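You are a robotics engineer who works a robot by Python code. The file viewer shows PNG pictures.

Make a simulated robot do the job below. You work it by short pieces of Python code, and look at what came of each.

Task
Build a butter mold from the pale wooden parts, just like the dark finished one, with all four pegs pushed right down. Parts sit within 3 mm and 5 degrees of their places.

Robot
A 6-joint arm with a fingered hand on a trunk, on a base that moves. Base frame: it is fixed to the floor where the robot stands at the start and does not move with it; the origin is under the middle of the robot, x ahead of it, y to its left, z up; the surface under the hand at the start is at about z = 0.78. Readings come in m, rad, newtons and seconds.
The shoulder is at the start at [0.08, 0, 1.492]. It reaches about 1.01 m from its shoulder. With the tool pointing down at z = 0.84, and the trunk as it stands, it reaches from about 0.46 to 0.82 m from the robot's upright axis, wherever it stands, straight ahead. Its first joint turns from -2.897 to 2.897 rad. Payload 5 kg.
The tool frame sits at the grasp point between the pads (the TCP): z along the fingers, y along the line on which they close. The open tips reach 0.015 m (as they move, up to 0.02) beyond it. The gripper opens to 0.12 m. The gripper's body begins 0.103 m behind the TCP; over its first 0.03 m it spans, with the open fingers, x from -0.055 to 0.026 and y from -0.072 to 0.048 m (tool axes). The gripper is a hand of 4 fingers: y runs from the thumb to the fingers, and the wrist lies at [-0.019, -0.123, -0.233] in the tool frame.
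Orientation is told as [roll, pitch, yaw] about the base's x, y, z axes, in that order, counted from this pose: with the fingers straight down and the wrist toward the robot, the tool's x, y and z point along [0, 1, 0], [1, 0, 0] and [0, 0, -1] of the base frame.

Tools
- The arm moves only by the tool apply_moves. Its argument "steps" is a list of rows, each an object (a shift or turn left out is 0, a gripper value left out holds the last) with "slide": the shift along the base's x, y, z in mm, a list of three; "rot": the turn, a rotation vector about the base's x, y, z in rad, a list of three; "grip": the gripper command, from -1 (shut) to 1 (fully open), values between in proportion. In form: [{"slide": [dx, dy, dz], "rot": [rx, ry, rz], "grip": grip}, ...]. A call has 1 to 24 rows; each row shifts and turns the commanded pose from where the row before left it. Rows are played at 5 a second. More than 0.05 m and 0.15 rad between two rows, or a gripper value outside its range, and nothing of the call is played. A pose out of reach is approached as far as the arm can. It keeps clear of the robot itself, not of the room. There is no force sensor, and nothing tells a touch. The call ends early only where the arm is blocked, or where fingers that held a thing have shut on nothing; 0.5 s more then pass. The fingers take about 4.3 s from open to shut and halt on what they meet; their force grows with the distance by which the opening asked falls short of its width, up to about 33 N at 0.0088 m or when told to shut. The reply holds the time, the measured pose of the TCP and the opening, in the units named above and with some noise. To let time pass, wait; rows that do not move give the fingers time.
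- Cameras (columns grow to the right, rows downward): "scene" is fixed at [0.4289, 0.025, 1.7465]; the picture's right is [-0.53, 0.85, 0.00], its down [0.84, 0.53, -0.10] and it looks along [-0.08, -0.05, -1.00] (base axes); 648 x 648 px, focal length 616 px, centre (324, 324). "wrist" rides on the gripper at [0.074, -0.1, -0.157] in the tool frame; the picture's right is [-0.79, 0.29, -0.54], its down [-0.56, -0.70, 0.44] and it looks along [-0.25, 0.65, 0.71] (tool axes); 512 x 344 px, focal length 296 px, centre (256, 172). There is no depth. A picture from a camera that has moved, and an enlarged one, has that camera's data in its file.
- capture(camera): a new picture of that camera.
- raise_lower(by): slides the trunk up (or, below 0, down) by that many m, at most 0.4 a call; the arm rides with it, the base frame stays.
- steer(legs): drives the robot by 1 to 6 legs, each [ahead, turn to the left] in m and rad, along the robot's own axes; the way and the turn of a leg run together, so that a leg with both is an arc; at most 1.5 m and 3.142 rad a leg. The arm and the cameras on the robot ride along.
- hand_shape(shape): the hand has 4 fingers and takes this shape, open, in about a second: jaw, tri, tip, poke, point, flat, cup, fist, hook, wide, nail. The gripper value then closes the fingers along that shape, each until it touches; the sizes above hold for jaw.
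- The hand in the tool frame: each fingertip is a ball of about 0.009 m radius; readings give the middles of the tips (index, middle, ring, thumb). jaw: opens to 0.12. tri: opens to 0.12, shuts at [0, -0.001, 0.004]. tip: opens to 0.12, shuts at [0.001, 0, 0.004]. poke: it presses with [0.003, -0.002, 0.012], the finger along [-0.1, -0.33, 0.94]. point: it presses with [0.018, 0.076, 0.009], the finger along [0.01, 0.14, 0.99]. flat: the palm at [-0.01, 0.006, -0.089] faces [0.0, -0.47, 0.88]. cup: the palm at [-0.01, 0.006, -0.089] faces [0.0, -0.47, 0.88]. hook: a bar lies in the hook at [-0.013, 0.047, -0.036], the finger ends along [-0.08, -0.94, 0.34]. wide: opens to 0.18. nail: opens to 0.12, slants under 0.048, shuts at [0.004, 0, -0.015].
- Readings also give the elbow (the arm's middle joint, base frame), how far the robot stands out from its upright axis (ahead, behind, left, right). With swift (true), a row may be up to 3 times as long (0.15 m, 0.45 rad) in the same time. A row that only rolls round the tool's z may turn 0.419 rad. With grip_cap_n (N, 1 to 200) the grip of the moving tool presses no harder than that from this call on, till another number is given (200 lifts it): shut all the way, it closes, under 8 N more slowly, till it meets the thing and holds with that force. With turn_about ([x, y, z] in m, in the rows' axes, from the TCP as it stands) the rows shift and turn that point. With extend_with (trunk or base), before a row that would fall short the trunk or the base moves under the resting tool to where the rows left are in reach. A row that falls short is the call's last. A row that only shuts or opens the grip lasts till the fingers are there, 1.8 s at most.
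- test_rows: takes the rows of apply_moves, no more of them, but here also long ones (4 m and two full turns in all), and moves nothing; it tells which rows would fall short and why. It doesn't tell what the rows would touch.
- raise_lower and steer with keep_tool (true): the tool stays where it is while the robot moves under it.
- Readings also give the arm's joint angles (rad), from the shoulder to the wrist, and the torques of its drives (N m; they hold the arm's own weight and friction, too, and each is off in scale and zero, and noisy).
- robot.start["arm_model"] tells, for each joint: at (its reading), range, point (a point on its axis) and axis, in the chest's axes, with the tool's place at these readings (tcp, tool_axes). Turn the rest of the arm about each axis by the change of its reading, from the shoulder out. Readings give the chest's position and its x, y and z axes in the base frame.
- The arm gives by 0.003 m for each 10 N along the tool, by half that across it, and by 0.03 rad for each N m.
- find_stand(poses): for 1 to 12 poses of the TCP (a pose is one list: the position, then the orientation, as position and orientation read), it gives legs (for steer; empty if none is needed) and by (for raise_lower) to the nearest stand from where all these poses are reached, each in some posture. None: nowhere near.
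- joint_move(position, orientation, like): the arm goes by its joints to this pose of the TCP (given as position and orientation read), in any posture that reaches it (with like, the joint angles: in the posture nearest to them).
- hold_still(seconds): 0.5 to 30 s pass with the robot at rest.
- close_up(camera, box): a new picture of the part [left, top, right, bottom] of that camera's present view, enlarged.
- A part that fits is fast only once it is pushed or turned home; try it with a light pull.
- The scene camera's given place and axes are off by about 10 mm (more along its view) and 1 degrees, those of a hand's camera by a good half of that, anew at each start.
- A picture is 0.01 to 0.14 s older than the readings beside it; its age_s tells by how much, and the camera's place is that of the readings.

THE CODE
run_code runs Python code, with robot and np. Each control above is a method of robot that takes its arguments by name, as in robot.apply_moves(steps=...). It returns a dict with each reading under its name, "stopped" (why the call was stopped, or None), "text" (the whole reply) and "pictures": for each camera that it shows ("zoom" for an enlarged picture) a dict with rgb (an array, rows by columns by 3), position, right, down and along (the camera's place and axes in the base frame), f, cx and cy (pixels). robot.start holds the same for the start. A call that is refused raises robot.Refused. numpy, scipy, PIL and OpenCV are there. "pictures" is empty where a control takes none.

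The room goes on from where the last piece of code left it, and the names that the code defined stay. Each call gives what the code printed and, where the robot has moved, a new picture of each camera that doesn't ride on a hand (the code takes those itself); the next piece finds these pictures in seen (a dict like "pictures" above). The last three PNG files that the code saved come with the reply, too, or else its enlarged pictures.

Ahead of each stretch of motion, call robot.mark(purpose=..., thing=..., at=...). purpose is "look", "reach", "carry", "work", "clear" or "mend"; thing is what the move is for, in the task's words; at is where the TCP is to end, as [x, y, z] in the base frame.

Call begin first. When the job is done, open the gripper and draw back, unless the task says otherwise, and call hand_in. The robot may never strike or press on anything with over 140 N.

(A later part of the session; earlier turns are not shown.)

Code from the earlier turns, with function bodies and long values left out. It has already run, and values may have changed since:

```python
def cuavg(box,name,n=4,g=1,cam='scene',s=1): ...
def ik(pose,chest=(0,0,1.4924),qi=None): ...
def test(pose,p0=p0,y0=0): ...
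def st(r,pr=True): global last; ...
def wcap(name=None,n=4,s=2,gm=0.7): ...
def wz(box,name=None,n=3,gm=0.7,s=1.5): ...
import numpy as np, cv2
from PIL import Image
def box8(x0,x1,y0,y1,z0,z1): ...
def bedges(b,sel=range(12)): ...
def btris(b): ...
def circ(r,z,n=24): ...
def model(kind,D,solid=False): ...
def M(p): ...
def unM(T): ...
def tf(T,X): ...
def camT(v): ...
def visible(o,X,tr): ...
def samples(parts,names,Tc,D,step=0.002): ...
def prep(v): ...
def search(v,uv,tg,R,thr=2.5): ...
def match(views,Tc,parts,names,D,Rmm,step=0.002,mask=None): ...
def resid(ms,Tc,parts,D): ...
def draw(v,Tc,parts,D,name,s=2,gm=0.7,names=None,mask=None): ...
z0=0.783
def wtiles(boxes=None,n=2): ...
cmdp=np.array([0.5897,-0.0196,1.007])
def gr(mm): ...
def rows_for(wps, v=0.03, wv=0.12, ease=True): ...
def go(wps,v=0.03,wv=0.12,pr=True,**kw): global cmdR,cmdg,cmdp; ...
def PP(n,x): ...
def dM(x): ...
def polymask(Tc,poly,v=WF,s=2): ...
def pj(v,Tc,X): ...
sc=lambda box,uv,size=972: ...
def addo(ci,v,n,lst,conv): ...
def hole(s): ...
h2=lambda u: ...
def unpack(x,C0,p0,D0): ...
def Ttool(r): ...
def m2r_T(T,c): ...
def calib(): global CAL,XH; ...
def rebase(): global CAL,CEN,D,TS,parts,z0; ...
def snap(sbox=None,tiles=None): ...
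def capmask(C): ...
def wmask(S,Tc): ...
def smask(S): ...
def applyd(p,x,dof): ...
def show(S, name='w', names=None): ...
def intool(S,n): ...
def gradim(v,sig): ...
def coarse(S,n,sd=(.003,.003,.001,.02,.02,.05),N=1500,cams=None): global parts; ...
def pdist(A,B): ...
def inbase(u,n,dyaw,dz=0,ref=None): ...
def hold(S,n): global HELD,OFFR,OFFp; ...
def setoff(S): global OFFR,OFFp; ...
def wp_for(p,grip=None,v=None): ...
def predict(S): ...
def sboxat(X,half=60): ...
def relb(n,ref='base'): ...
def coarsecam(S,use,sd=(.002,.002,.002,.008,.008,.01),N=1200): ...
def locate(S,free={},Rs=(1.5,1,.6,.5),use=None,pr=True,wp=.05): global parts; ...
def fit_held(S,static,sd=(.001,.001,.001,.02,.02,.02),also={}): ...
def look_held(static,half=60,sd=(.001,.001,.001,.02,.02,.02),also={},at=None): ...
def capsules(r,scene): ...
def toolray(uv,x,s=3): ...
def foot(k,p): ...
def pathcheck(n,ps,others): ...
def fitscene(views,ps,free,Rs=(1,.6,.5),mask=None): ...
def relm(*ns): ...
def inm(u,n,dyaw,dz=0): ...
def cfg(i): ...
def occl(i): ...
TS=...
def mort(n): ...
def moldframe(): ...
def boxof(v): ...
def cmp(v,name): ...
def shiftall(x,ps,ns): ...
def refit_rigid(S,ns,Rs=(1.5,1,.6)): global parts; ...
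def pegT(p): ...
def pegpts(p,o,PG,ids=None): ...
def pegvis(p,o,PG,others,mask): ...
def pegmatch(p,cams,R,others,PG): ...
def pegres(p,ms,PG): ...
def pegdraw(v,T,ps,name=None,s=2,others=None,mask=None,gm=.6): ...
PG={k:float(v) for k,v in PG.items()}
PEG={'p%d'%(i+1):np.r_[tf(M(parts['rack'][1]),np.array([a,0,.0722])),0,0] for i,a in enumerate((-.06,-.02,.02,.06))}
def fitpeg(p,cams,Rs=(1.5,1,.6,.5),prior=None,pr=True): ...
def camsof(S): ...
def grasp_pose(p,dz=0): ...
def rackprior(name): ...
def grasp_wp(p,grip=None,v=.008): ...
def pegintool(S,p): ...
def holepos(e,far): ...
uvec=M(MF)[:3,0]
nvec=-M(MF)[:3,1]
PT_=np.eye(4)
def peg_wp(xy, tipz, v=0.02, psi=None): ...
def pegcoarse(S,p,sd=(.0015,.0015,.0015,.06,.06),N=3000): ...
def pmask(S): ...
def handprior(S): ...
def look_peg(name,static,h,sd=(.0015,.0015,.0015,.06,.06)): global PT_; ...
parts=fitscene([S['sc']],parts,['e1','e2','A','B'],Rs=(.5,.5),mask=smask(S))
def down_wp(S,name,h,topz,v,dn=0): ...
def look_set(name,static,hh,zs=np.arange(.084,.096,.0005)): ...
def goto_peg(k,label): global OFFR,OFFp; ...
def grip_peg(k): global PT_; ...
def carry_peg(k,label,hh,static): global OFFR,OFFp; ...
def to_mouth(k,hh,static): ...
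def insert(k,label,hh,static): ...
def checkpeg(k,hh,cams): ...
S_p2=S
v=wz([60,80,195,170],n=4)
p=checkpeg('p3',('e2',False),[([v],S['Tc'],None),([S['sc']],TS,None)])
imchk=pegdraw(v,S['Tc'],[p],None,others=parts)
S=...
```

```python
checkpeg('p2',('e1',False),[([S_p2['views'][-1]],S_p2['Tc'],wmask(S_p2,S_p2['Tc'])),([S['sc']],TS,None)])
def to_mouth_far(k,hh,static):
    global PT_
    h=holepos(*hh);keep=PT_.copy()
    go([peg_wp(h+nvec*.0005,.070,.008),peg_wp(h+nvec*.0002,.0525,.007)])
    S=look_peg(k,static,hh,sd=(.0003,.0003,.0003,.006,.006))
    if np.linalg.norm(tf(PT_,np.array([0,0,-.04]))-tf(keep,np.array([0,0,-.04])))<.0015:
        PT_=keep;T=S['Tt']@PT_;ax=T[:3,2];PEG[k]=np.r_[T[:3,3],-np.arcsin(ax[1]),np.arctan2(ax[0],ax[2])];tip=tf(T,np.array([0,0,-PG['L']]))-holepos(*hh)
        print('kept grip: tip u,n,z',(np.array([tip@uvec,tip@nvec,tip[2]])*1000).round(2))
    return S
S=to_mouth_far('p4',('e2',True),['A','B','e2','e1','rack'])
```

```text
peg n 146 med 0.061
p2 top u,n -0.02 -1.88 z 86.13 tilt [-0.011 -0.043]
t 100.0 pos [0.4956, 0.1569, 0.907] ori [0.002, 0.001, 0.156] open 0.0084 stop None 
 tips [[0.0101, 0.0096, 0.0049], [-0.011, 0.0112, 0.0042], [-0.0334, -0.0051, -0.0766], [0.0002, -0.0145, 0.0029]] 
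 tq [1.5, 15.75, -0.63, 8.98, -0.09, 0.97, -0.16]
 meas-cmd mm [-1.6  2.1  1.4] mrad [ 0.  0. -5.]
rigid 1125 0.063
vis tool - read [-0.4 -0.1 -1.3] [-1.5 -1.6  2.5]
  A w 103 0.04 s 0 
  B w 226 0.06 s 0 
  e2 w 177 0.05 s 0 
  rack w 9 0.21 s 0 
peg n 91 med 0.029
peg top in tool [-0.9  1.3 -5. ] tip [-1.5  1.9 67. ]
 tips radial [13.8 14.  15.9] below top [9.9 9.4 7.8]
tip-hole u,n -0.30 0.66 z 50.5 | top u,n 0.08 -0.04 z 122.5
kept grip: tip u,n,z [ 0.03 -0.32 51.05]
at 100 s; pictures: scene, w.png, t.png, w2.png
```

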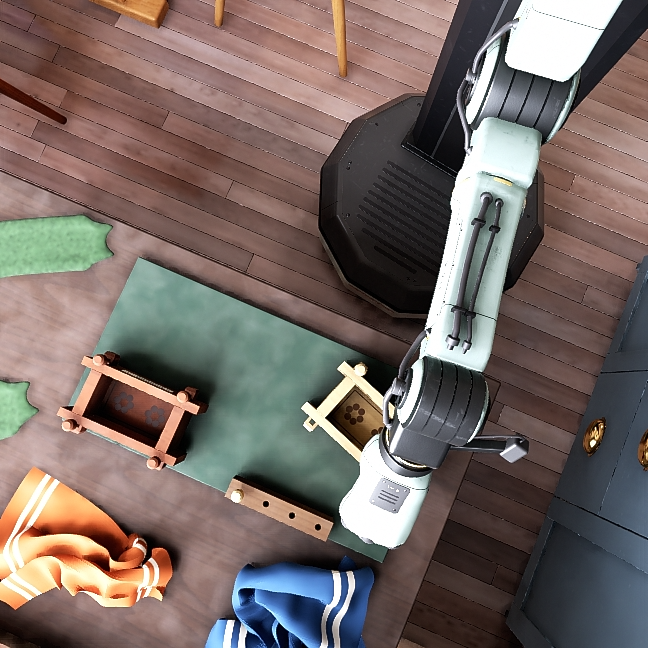

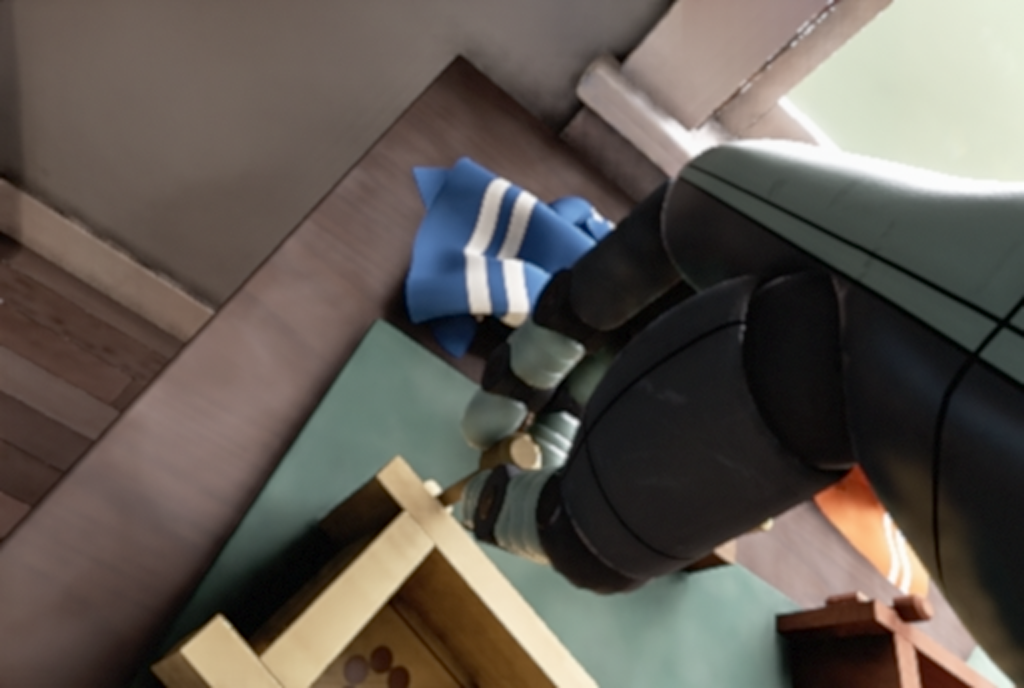

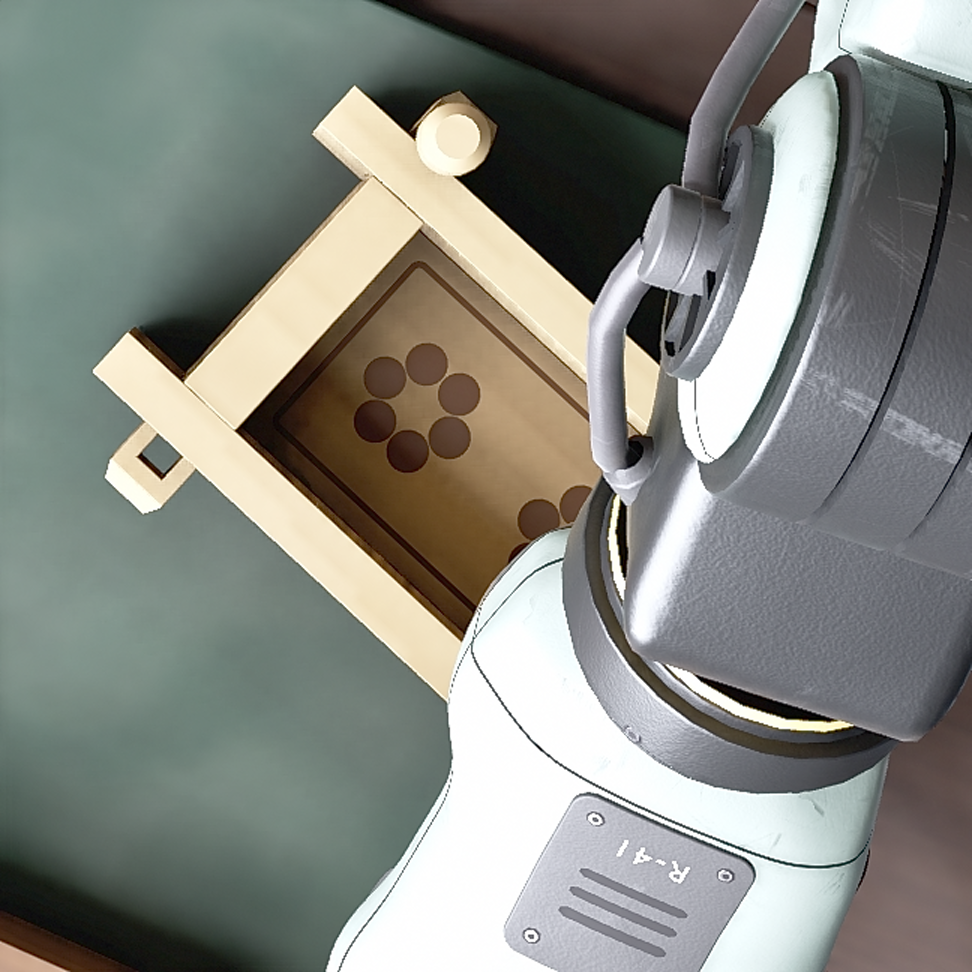

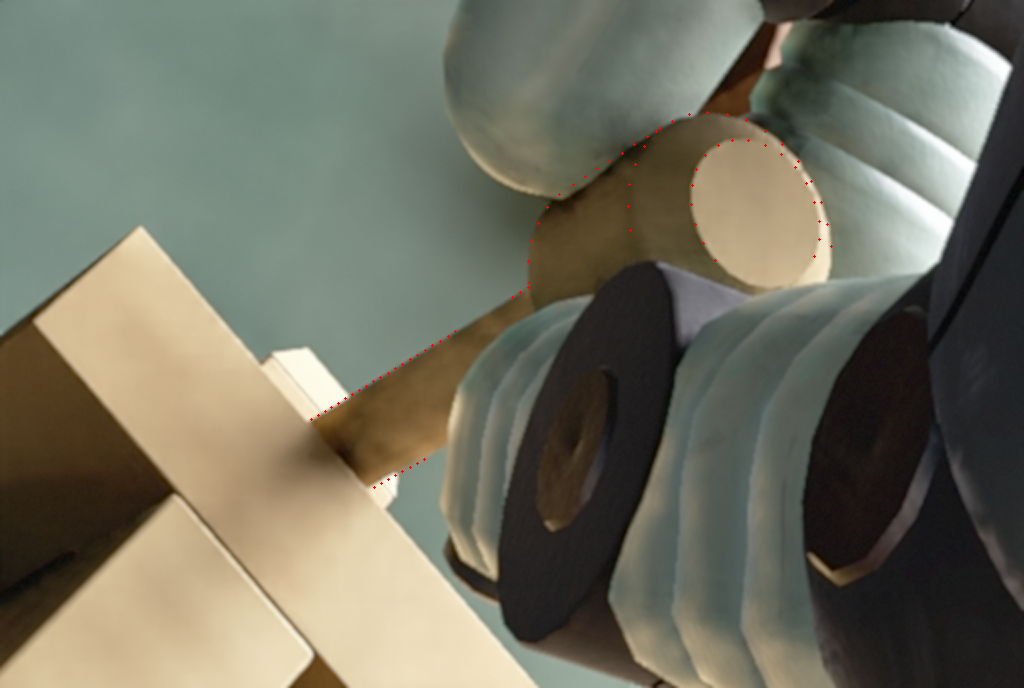

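```python
S=insert('p4','third peg',('e2',True),['A','B','e2','e1','rack']);S_p4=S
```

```text
t 101.8 pos [0.4976, 0.156, 0.8748] ori [0.004, 0.001, 0.156] open 0.0092 stop None 
 tips [[0.0114, 0.009, 0.0042], [-0.011, 0.0112, 0.0042], [-0.0334, -0.0051, -0.0766], [-0.0006, -0.0146, 0.0038]] 
 tq [1.72, 14.19, -0.73, 6.39, -0.2, 0.55, -0.19]
 meas-cmd mm [0.  1.3 2.8] mrad [ 2.  0. -5.]
rigid 1093 0.072
vis tool - read [-0.8 -0.3 -1.3] [-5.2 -0.8  0.9]
  A w 107 0.08 s 0 
  B w 211 0.09 s 0 
  e2 w 141 0.04 s 0 
  rack w 32 0.05 s 0 
peg n 60 med 0.03
peg top in tool [-1.3  0.9 -5.4] tip [-0.9  1.  66.6]
 tips radial [15.  14.2 15.5] below top [9.7 9.5 9.2]
tip-hole u,n -0.91 1.19 z 18.7 | top u,n -1.20 1.29 z 90.7
t 103.7 pos [0.4966, 0.1555, 0.8948] ori [0.002, 0.001, 0.158] open 0.0229 stop None 
 tips [[0.0108, 0.0197, 0.0043], [-0.0109, 0.0205, 0.0045], [-0.0325, -0.0084, -0.0663], [0.0009, -0.0219, 0.0041]] 
 tq [1.18, 15.76, -0.84, 8.27, -0.07, 0.99, -0.1]
 meas-cmd mm [-1.   0.8  0.8] mrad [ 0.  0. -3.]
rigid 1108 0.07
peg n 74 med 0.037
p4 top u,n -0.28 0.22 z 87.24 tilt [-0.005  0.005] coarse 0.08800000000000001
at 104 s; pictures: scene, w.png, t.png, w2.png
```

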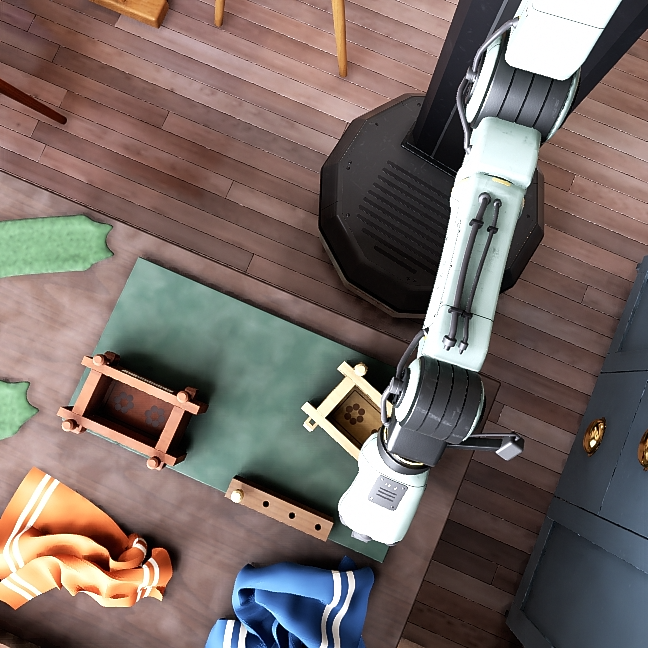

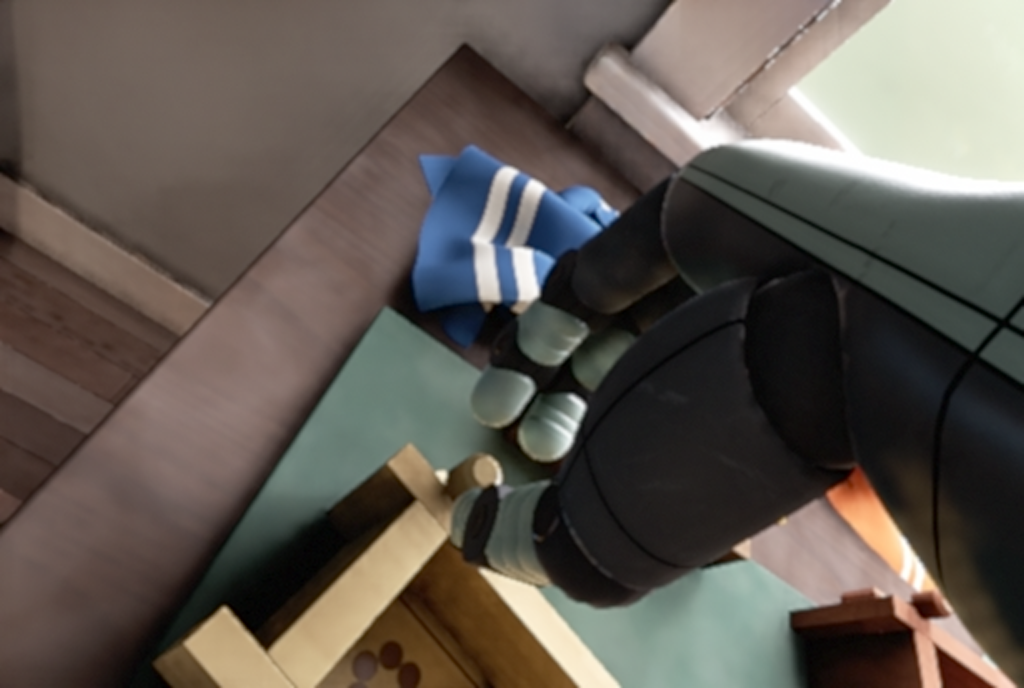

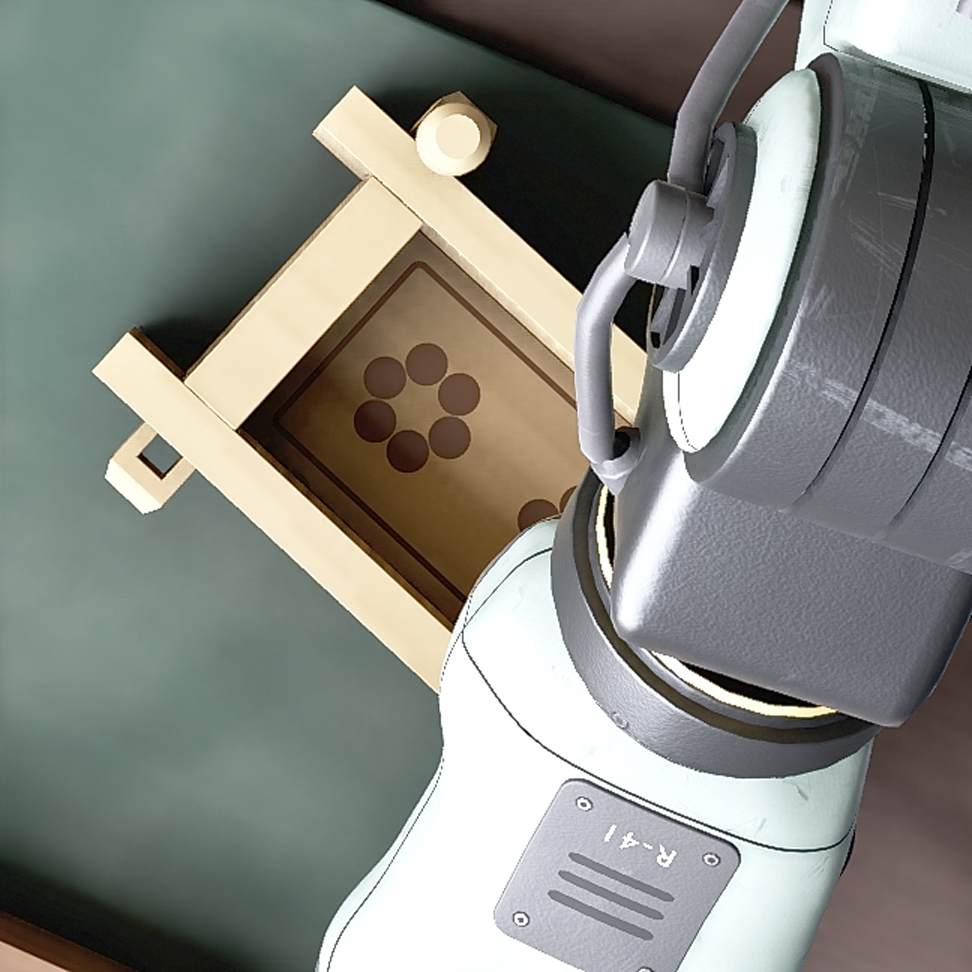

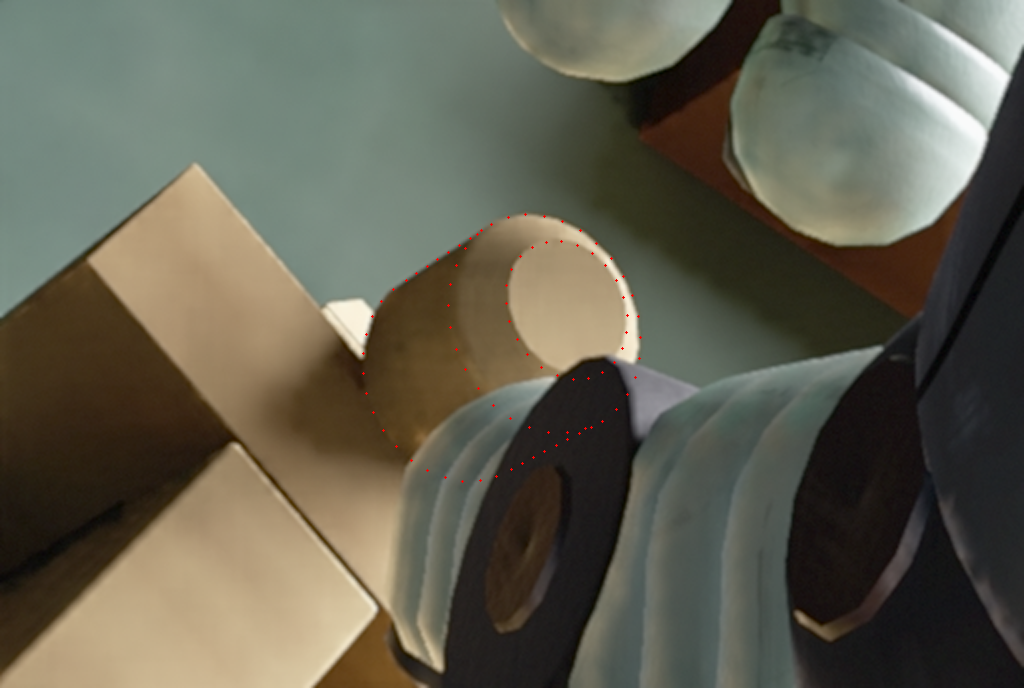

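```python
S=goto_peg('p1','fourth peg')
checkpeg('p4',('e2',True),[([S_p4['views'][-1]],S_p4['Tc'],wmask(S_p4,S_p4['Tc'])),([S['sc']],TS,None)])
parts=fitscene([S['sc']],parts,['e1','e2','A','B'],Rs=(.5,.5),mask=smask(S));MF=moldframe();relm('e1','e2','A','B');mort('A');mort('B')
```

```text
t 105.9 pos [0.6128, -0.0022, 0.8783] ori [0.002, 0.004, 0.158] open 0.0271 stop None 
 tips [[0.0111, 0.023, 0.0044], [-0.0109, 0.0232, 0.0051], [-0.0325, -0.0084, -0.0663], [-0.0003, -0.0236, 0.0038]] 
 tq [0.84, 22.02, -0.86, 7.51, 0.25, 0.76, -0.01]
 meas-cmd mm [0.1 1.3 1.2] mrad [ 2.  4. -2.]
vis tool - read [-0.6  0.8  0.9] [-2.8 -3.8 -0.1]
  rack w 285 0.03 s 0 
  d2 w 45 0.07 s 0 
  dB w 90 0.03 s 0 
peg n 258 med 0.045
[ 0.6138 -0.0018  0.8602 -0.0022  0.0022] [-0.63042667  1.54159533 19.04400558]
peg n 140 med 0.042
p4 top u,n -0.41 1.37 z 85.94 tilt [-0.001  0.035]
1867 0.04731642231658182
e1 in mold u,n,z [-63.44   0.01  -0.  ] rp [0. 0.] yaw 0.2
e2 in mold u,n,z [63.44 -0.01 -0.  ] rp [0. 0.] yaw -0.2
A in mold u,n,z [ -0.06 -38.19  -0.  ] rp [0. 0.] yaw 0.2
B in mold u,n,z [-0.25 38.34 -0.  ] rp [0. 0.] yaw 0.0
 mortise vs e1 du 0.02 dz 0.00  depth(38.1=home) 38.19
 mortise vs e2 du -0.14 dz 0.00  depth(38.1=home) 38.19
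 mortise vs e1 du -0.18 dz 0.00  depth(38.1=home) 38.32
 mortise vs e2 du -0.32 dz 0.00  depth(38.1=home) 38.35
at 106 s; pictures: scene, w.png, t.png, w2.png
```

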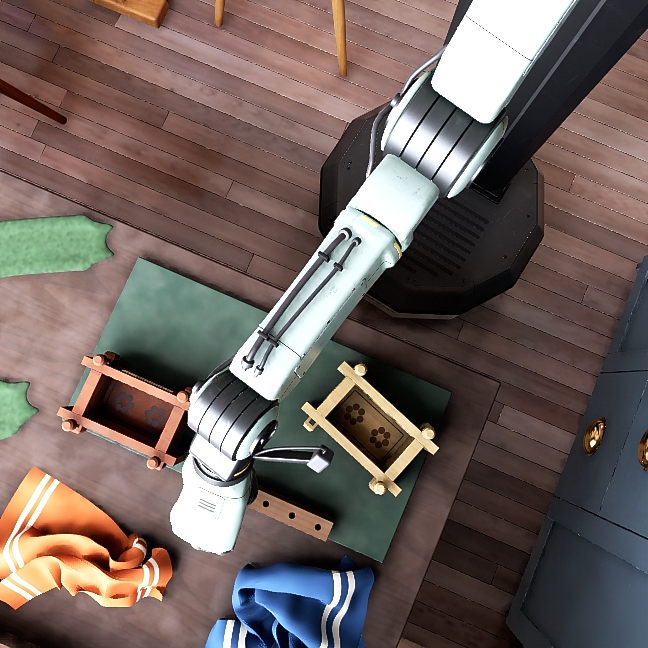

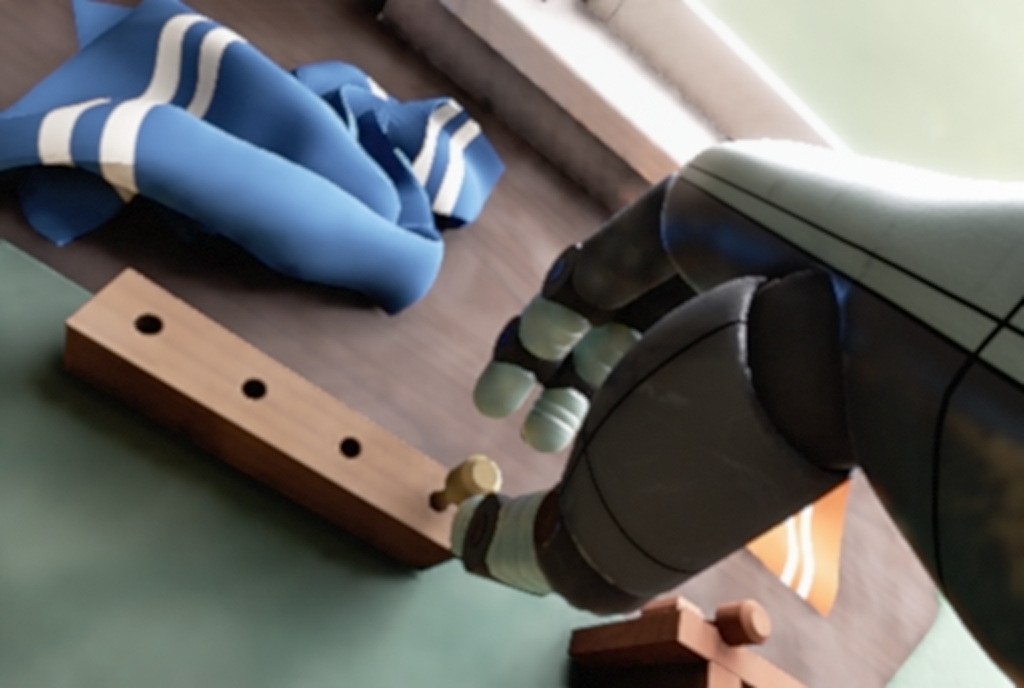

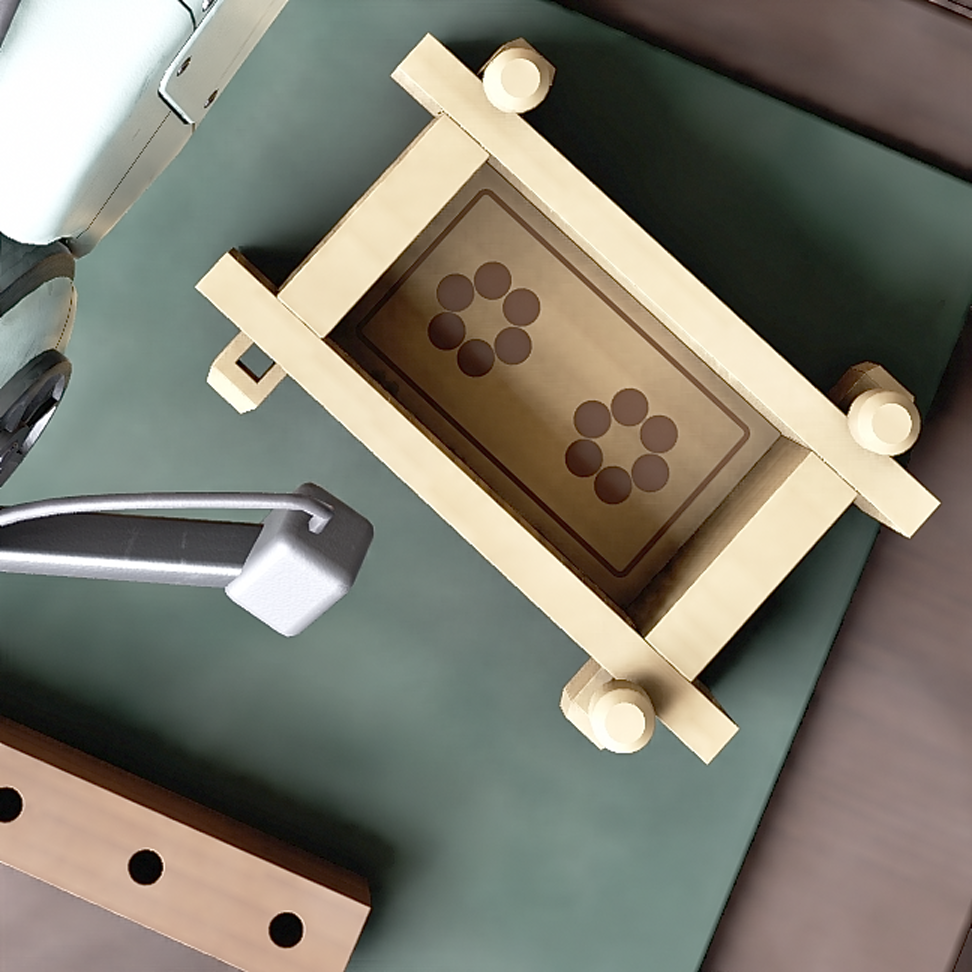

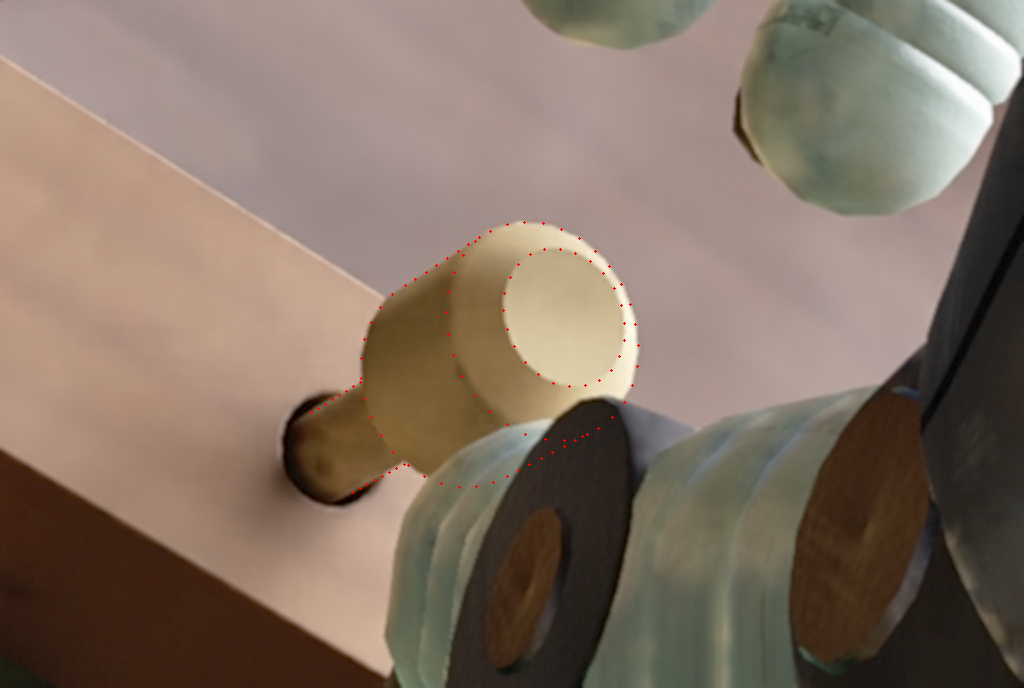

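```python
if grip_peg('p1'): S=carry_peg('p1','fourth peg',('e1',True),['A','B','e2','e1','rack'])
```

```text
t 108.6 pos [0.6111, -0.0023, 0.8562] ori [0.0, 0.002, 0.158] open 0.0071 stop None 
 tips [[0.0127, 0.0142, 0.0051], [-0.0121, 0.0111, 0.0044], [-0.0328, -0.008, -0.0732], [-0.0002, -0.0117, 0.003]] 
 tq [1.07, 22.12, -1.11, 8.13, 0.3, 0.92, -0.13]
 meas-cmd mm [-1.2  1.7  2.3] mrad [ 0.  2. -2.]
span 0.024350000000000004
t 111.9 pos [0.4723, 0.0321, 0.9317] ori [0.0, 0.002, 0.158] open 0.0076 stop None 
 tips [[0.0122, 0.0144, 0.0039], [-0.0121, 0.0111, 0.0044], [-0.0327, -0.0052, -0.0783], [-0.0002, -0.0117, 0.003]] 
 tq [0.82, 13.38, -1.05, 8.32, 0.14, 0.72, -0.04]
 meas-cmd mm [-3.7  2.3  1. ] mrad [ 0.  2. -2.]
rigid 1353 0.036
vis tool - read [ 1.2 -0.5  0.2] [-0.7 -3.4  0.3]
  A w 143 0.05 s 0 
  B w 287 0.04 s 0 
  e2 w 99 0.04 s 0 
  e1 w 132 0.11 s 0 
  rack w 174 0.07 s 0 
peg n 129 med 0.05
peg top in tool [ 1.   4.7 -4.7] tip [ 0.5 -0.  67.2]
 tips radial [15.2 14.8 15.9] below top [7.8 8.7 8.7]
tip-hole u,n 0.88 -1.30 z 76.6 | top u,n 2.99 2.84 z 148.4
at 112 s; pictures: scene, w.png, t.png, w2.png
```

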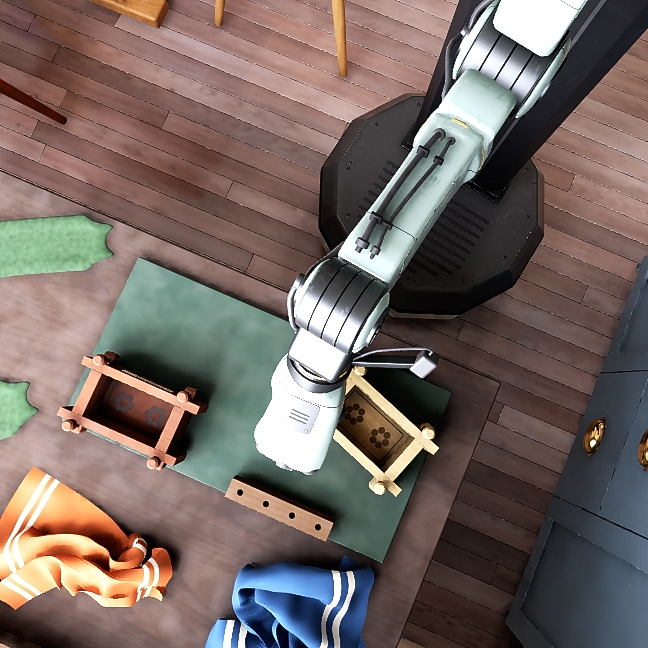

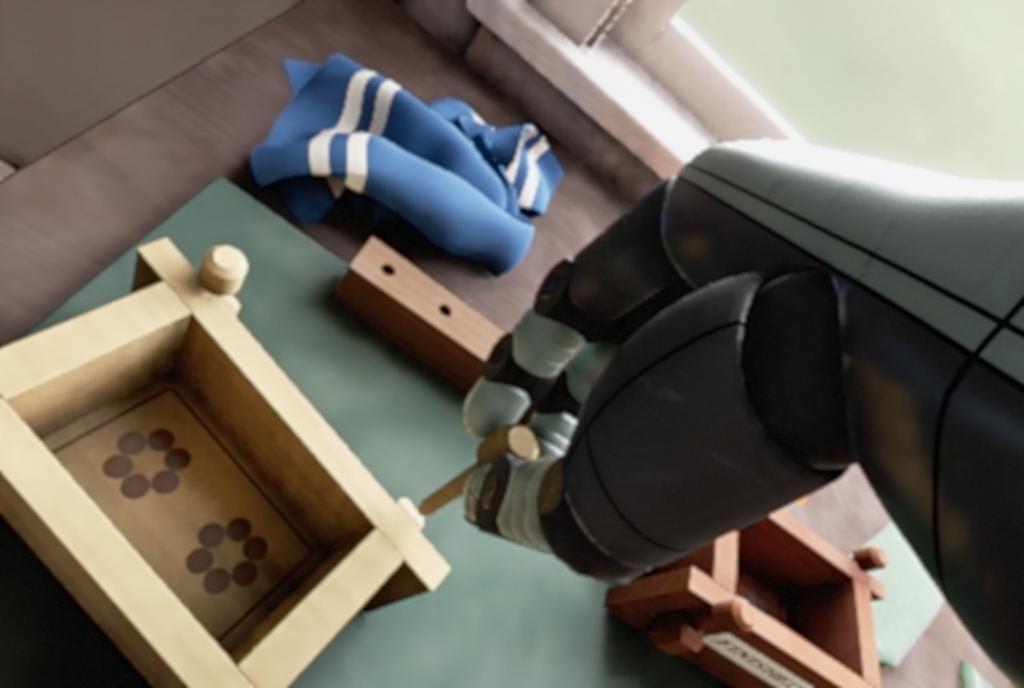

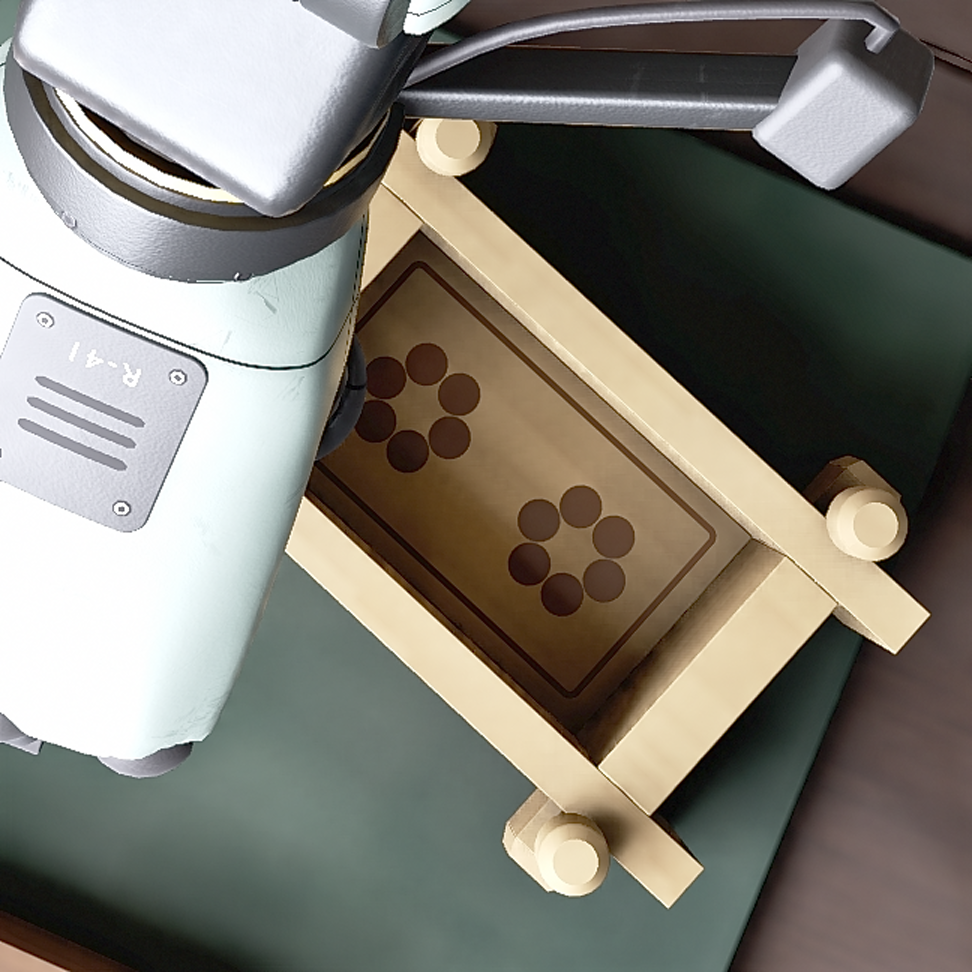

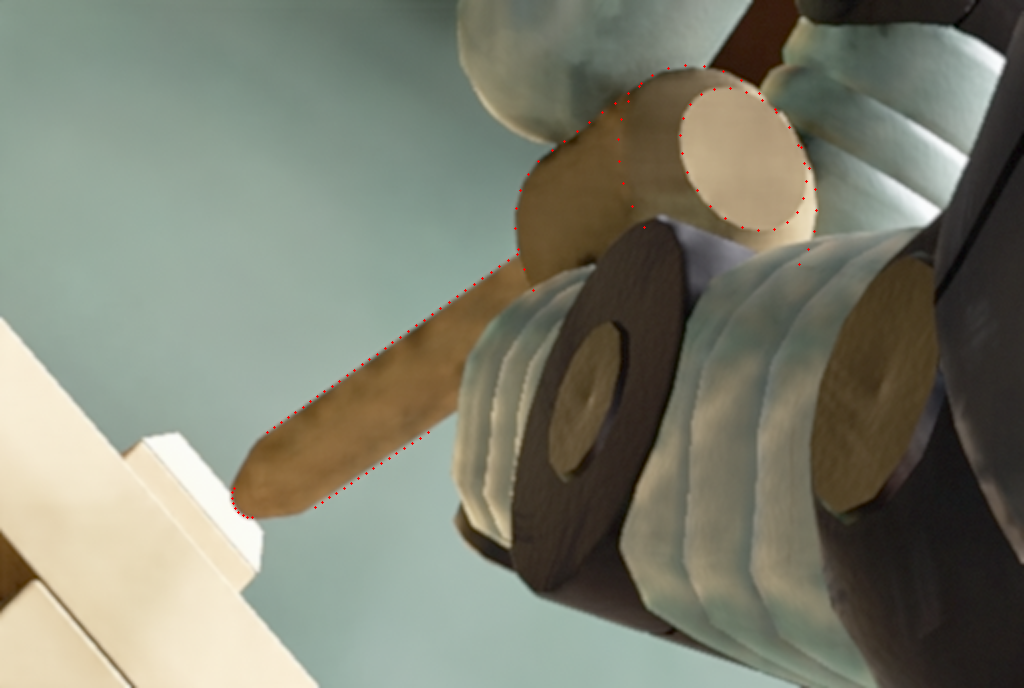

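```python
k,hh,static='p1',('e1',True),['A','B','e2','e1','rack']
h=holepos(*hh);keep=PT_.copy()
go([peg_wp(h+nvec*.0008,.072,.003),peg_wp(h+nvec*.0002,.0525,.007)],wv=.03)
S=look_peg(k,static,hh,sd=(.0003,.0003,.0003,.008,.008))
tip=tf(S['Tt']@keep,np.array([0,0,-PG['L']]))-holepos(*hh);print('with earlier grip: tip u,n,z',(np.array([tip@uvec,tip@nvec,tip[2]])*1000).round(2))
```

```text
t 113.4 pos [0.4734, 0.0274, 0.9067] ori [0.008, -0.064, 0.157] open 0.0076 stop None 
 tips [[0.0122, 0.0144, 0.0039], [-0.0121, 0.0111, 0.0044], [-0.0327, -0.0052, -0.0783], [-0.0002, -0.0117, 0.003]] 
 tq [0.95, 12.32, -0.73, 8.59, 0.29, 1.04, -0.13]
 meas-cmd mm [ 0.2 -0.   0.2] mrad [-1.  0. -4.]
rigid 1444 0.037
vis tool - read [-1.3  0.5  0. ] [-2.7 -3.   0.1]
  A w 127 0.06 s 0 
  B w 290 0.04 s 0 
  e2 w 85 0.04 s 0 
  e1 w 123 0.08 s 0 
  rack w 175 0.07 s 0 
peg n 118 med 0.042
peg top in tool [ 1.   4.7 -4.6] tip [-0.   0.9 67.3]
 tips radial [15.2 14.7 16. ] below top [7.8 8.8 8.5]
tip-hole u,n -1.39 3.09 z 51.5 | top u,n -1.05 1.96 z 123.5
with earlier grip: tip u,n,z [-1.21  2.05 51.56]
at 113 s; pictures: scene, w.png, t.png, w2.png
```

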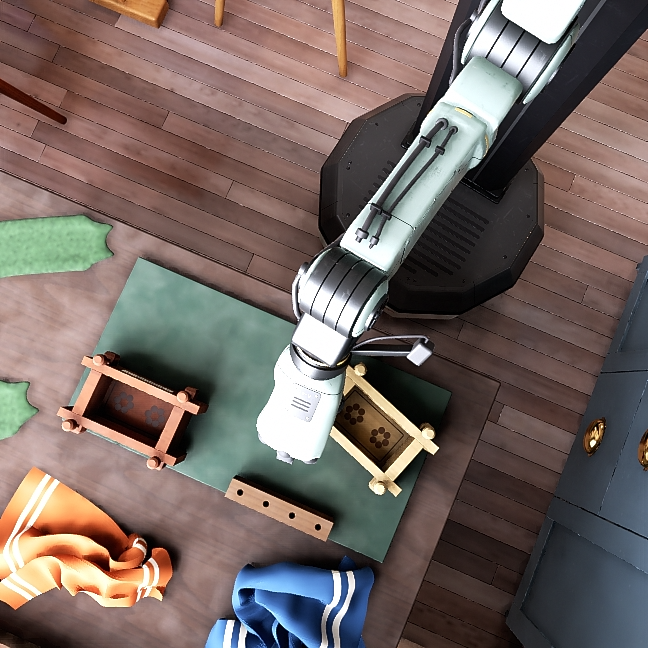

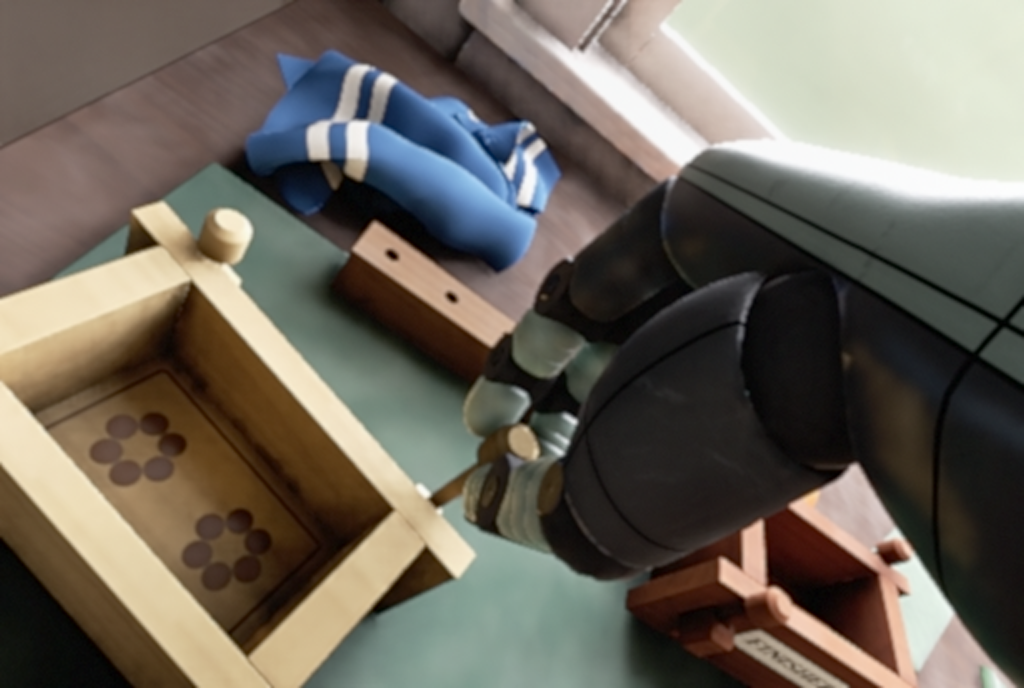

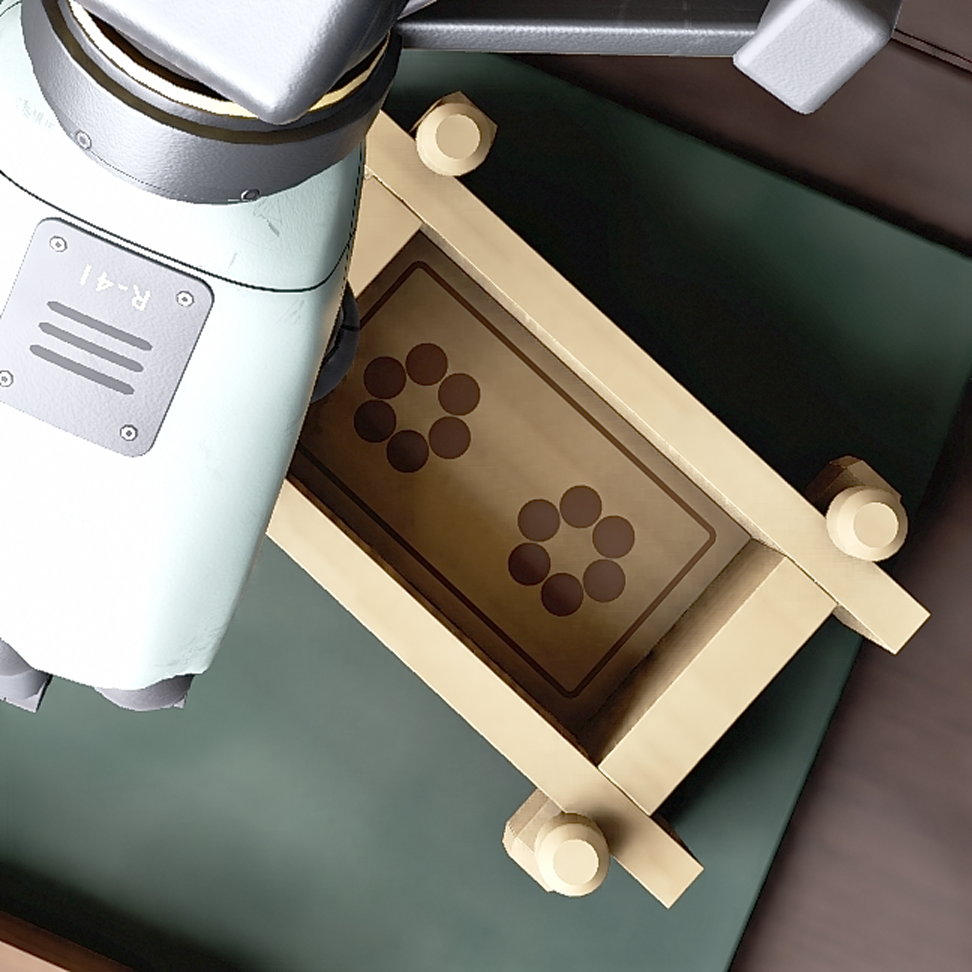

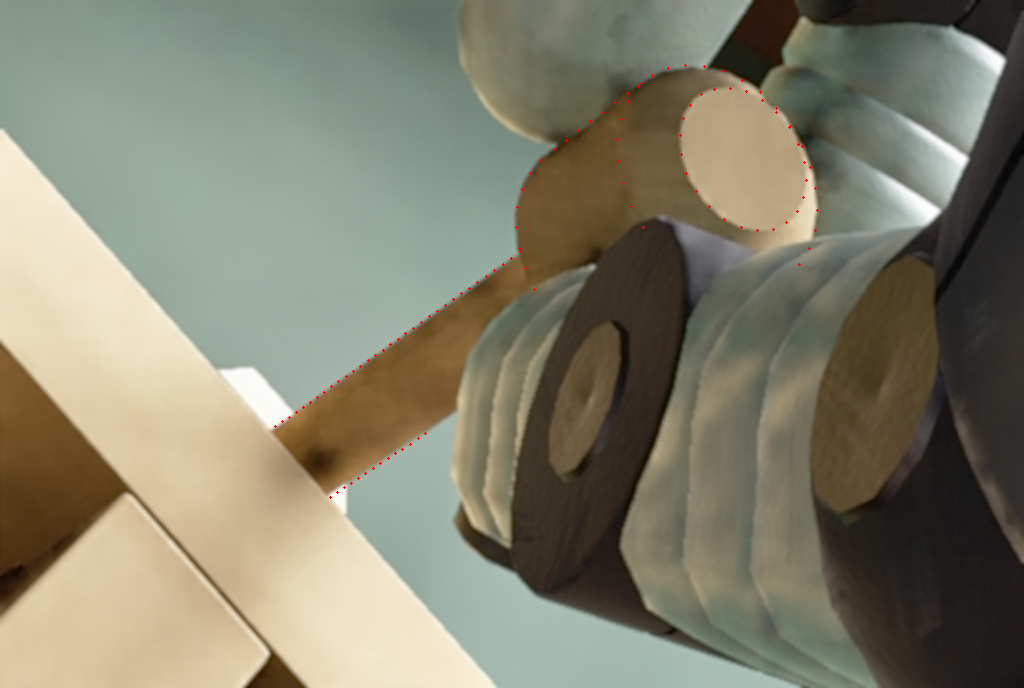

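```python
go([(cmdp-nvec*.0022+uvec*.0012,None,None,.002)])
S=look_peg(k,static,hh,sd=(.0003,.0003,.0003,.008,.008))
tip=tf(S['Tt']@keep,np.array([0,0,-PG['L']]))-holepos(*hh);print('with earlier grip: tip u,n,z',(np.array([tip@uvec,tip@nvec,tip[2]])*1000).round(2))
```

```text
t 114.1 pos [0.4694, 0.0299, 0.9078] ori [0.008, -0.066, 0.157] open 0.0076 stop None 
 tips [[0.0122, 0.0144, 0.0039], [-0.0121, 0.0111, 0.0044], [-0.0327, -0.0052, -0.0783], [-0.0002, -0.0117, 0.003]] 
 tq [1.77, 12.13, -0.95, 8.51, 0.2, 0.92, -0.17]
 meas-cmd mm [-1.8  0.9  1.3] mrad [-1. -2. -4.]
rigid 1405 0.037
vis tool - read [ 0.6 -0.1  0.2] [-3.7 -2.6  0.3]
  A w 135 0.06 s 0 
  B w 288 0.05 s 0 
  e2 w 90 0.04 s 0 
  e1 w 123 0.07 s 0 
  rack w 168 0.07 s 0 
peg n 114 med 0.038
peg top in tool [ 1.1  4.6 -4.7] tip [-0.   0.8 67.1]
 tips radial [15.2 14.8 15.9] below top [7.9 9.  8.6]
tip-hole u,n 0.09 0.75 z 52.9 | top u,n 0.49 -0.57 z 124.9
with earlier grip: tip u,n,z [ 0.27 -0.22 52.85]
at 114 s; pictures: scene, w.png, t.png, w2.png
```

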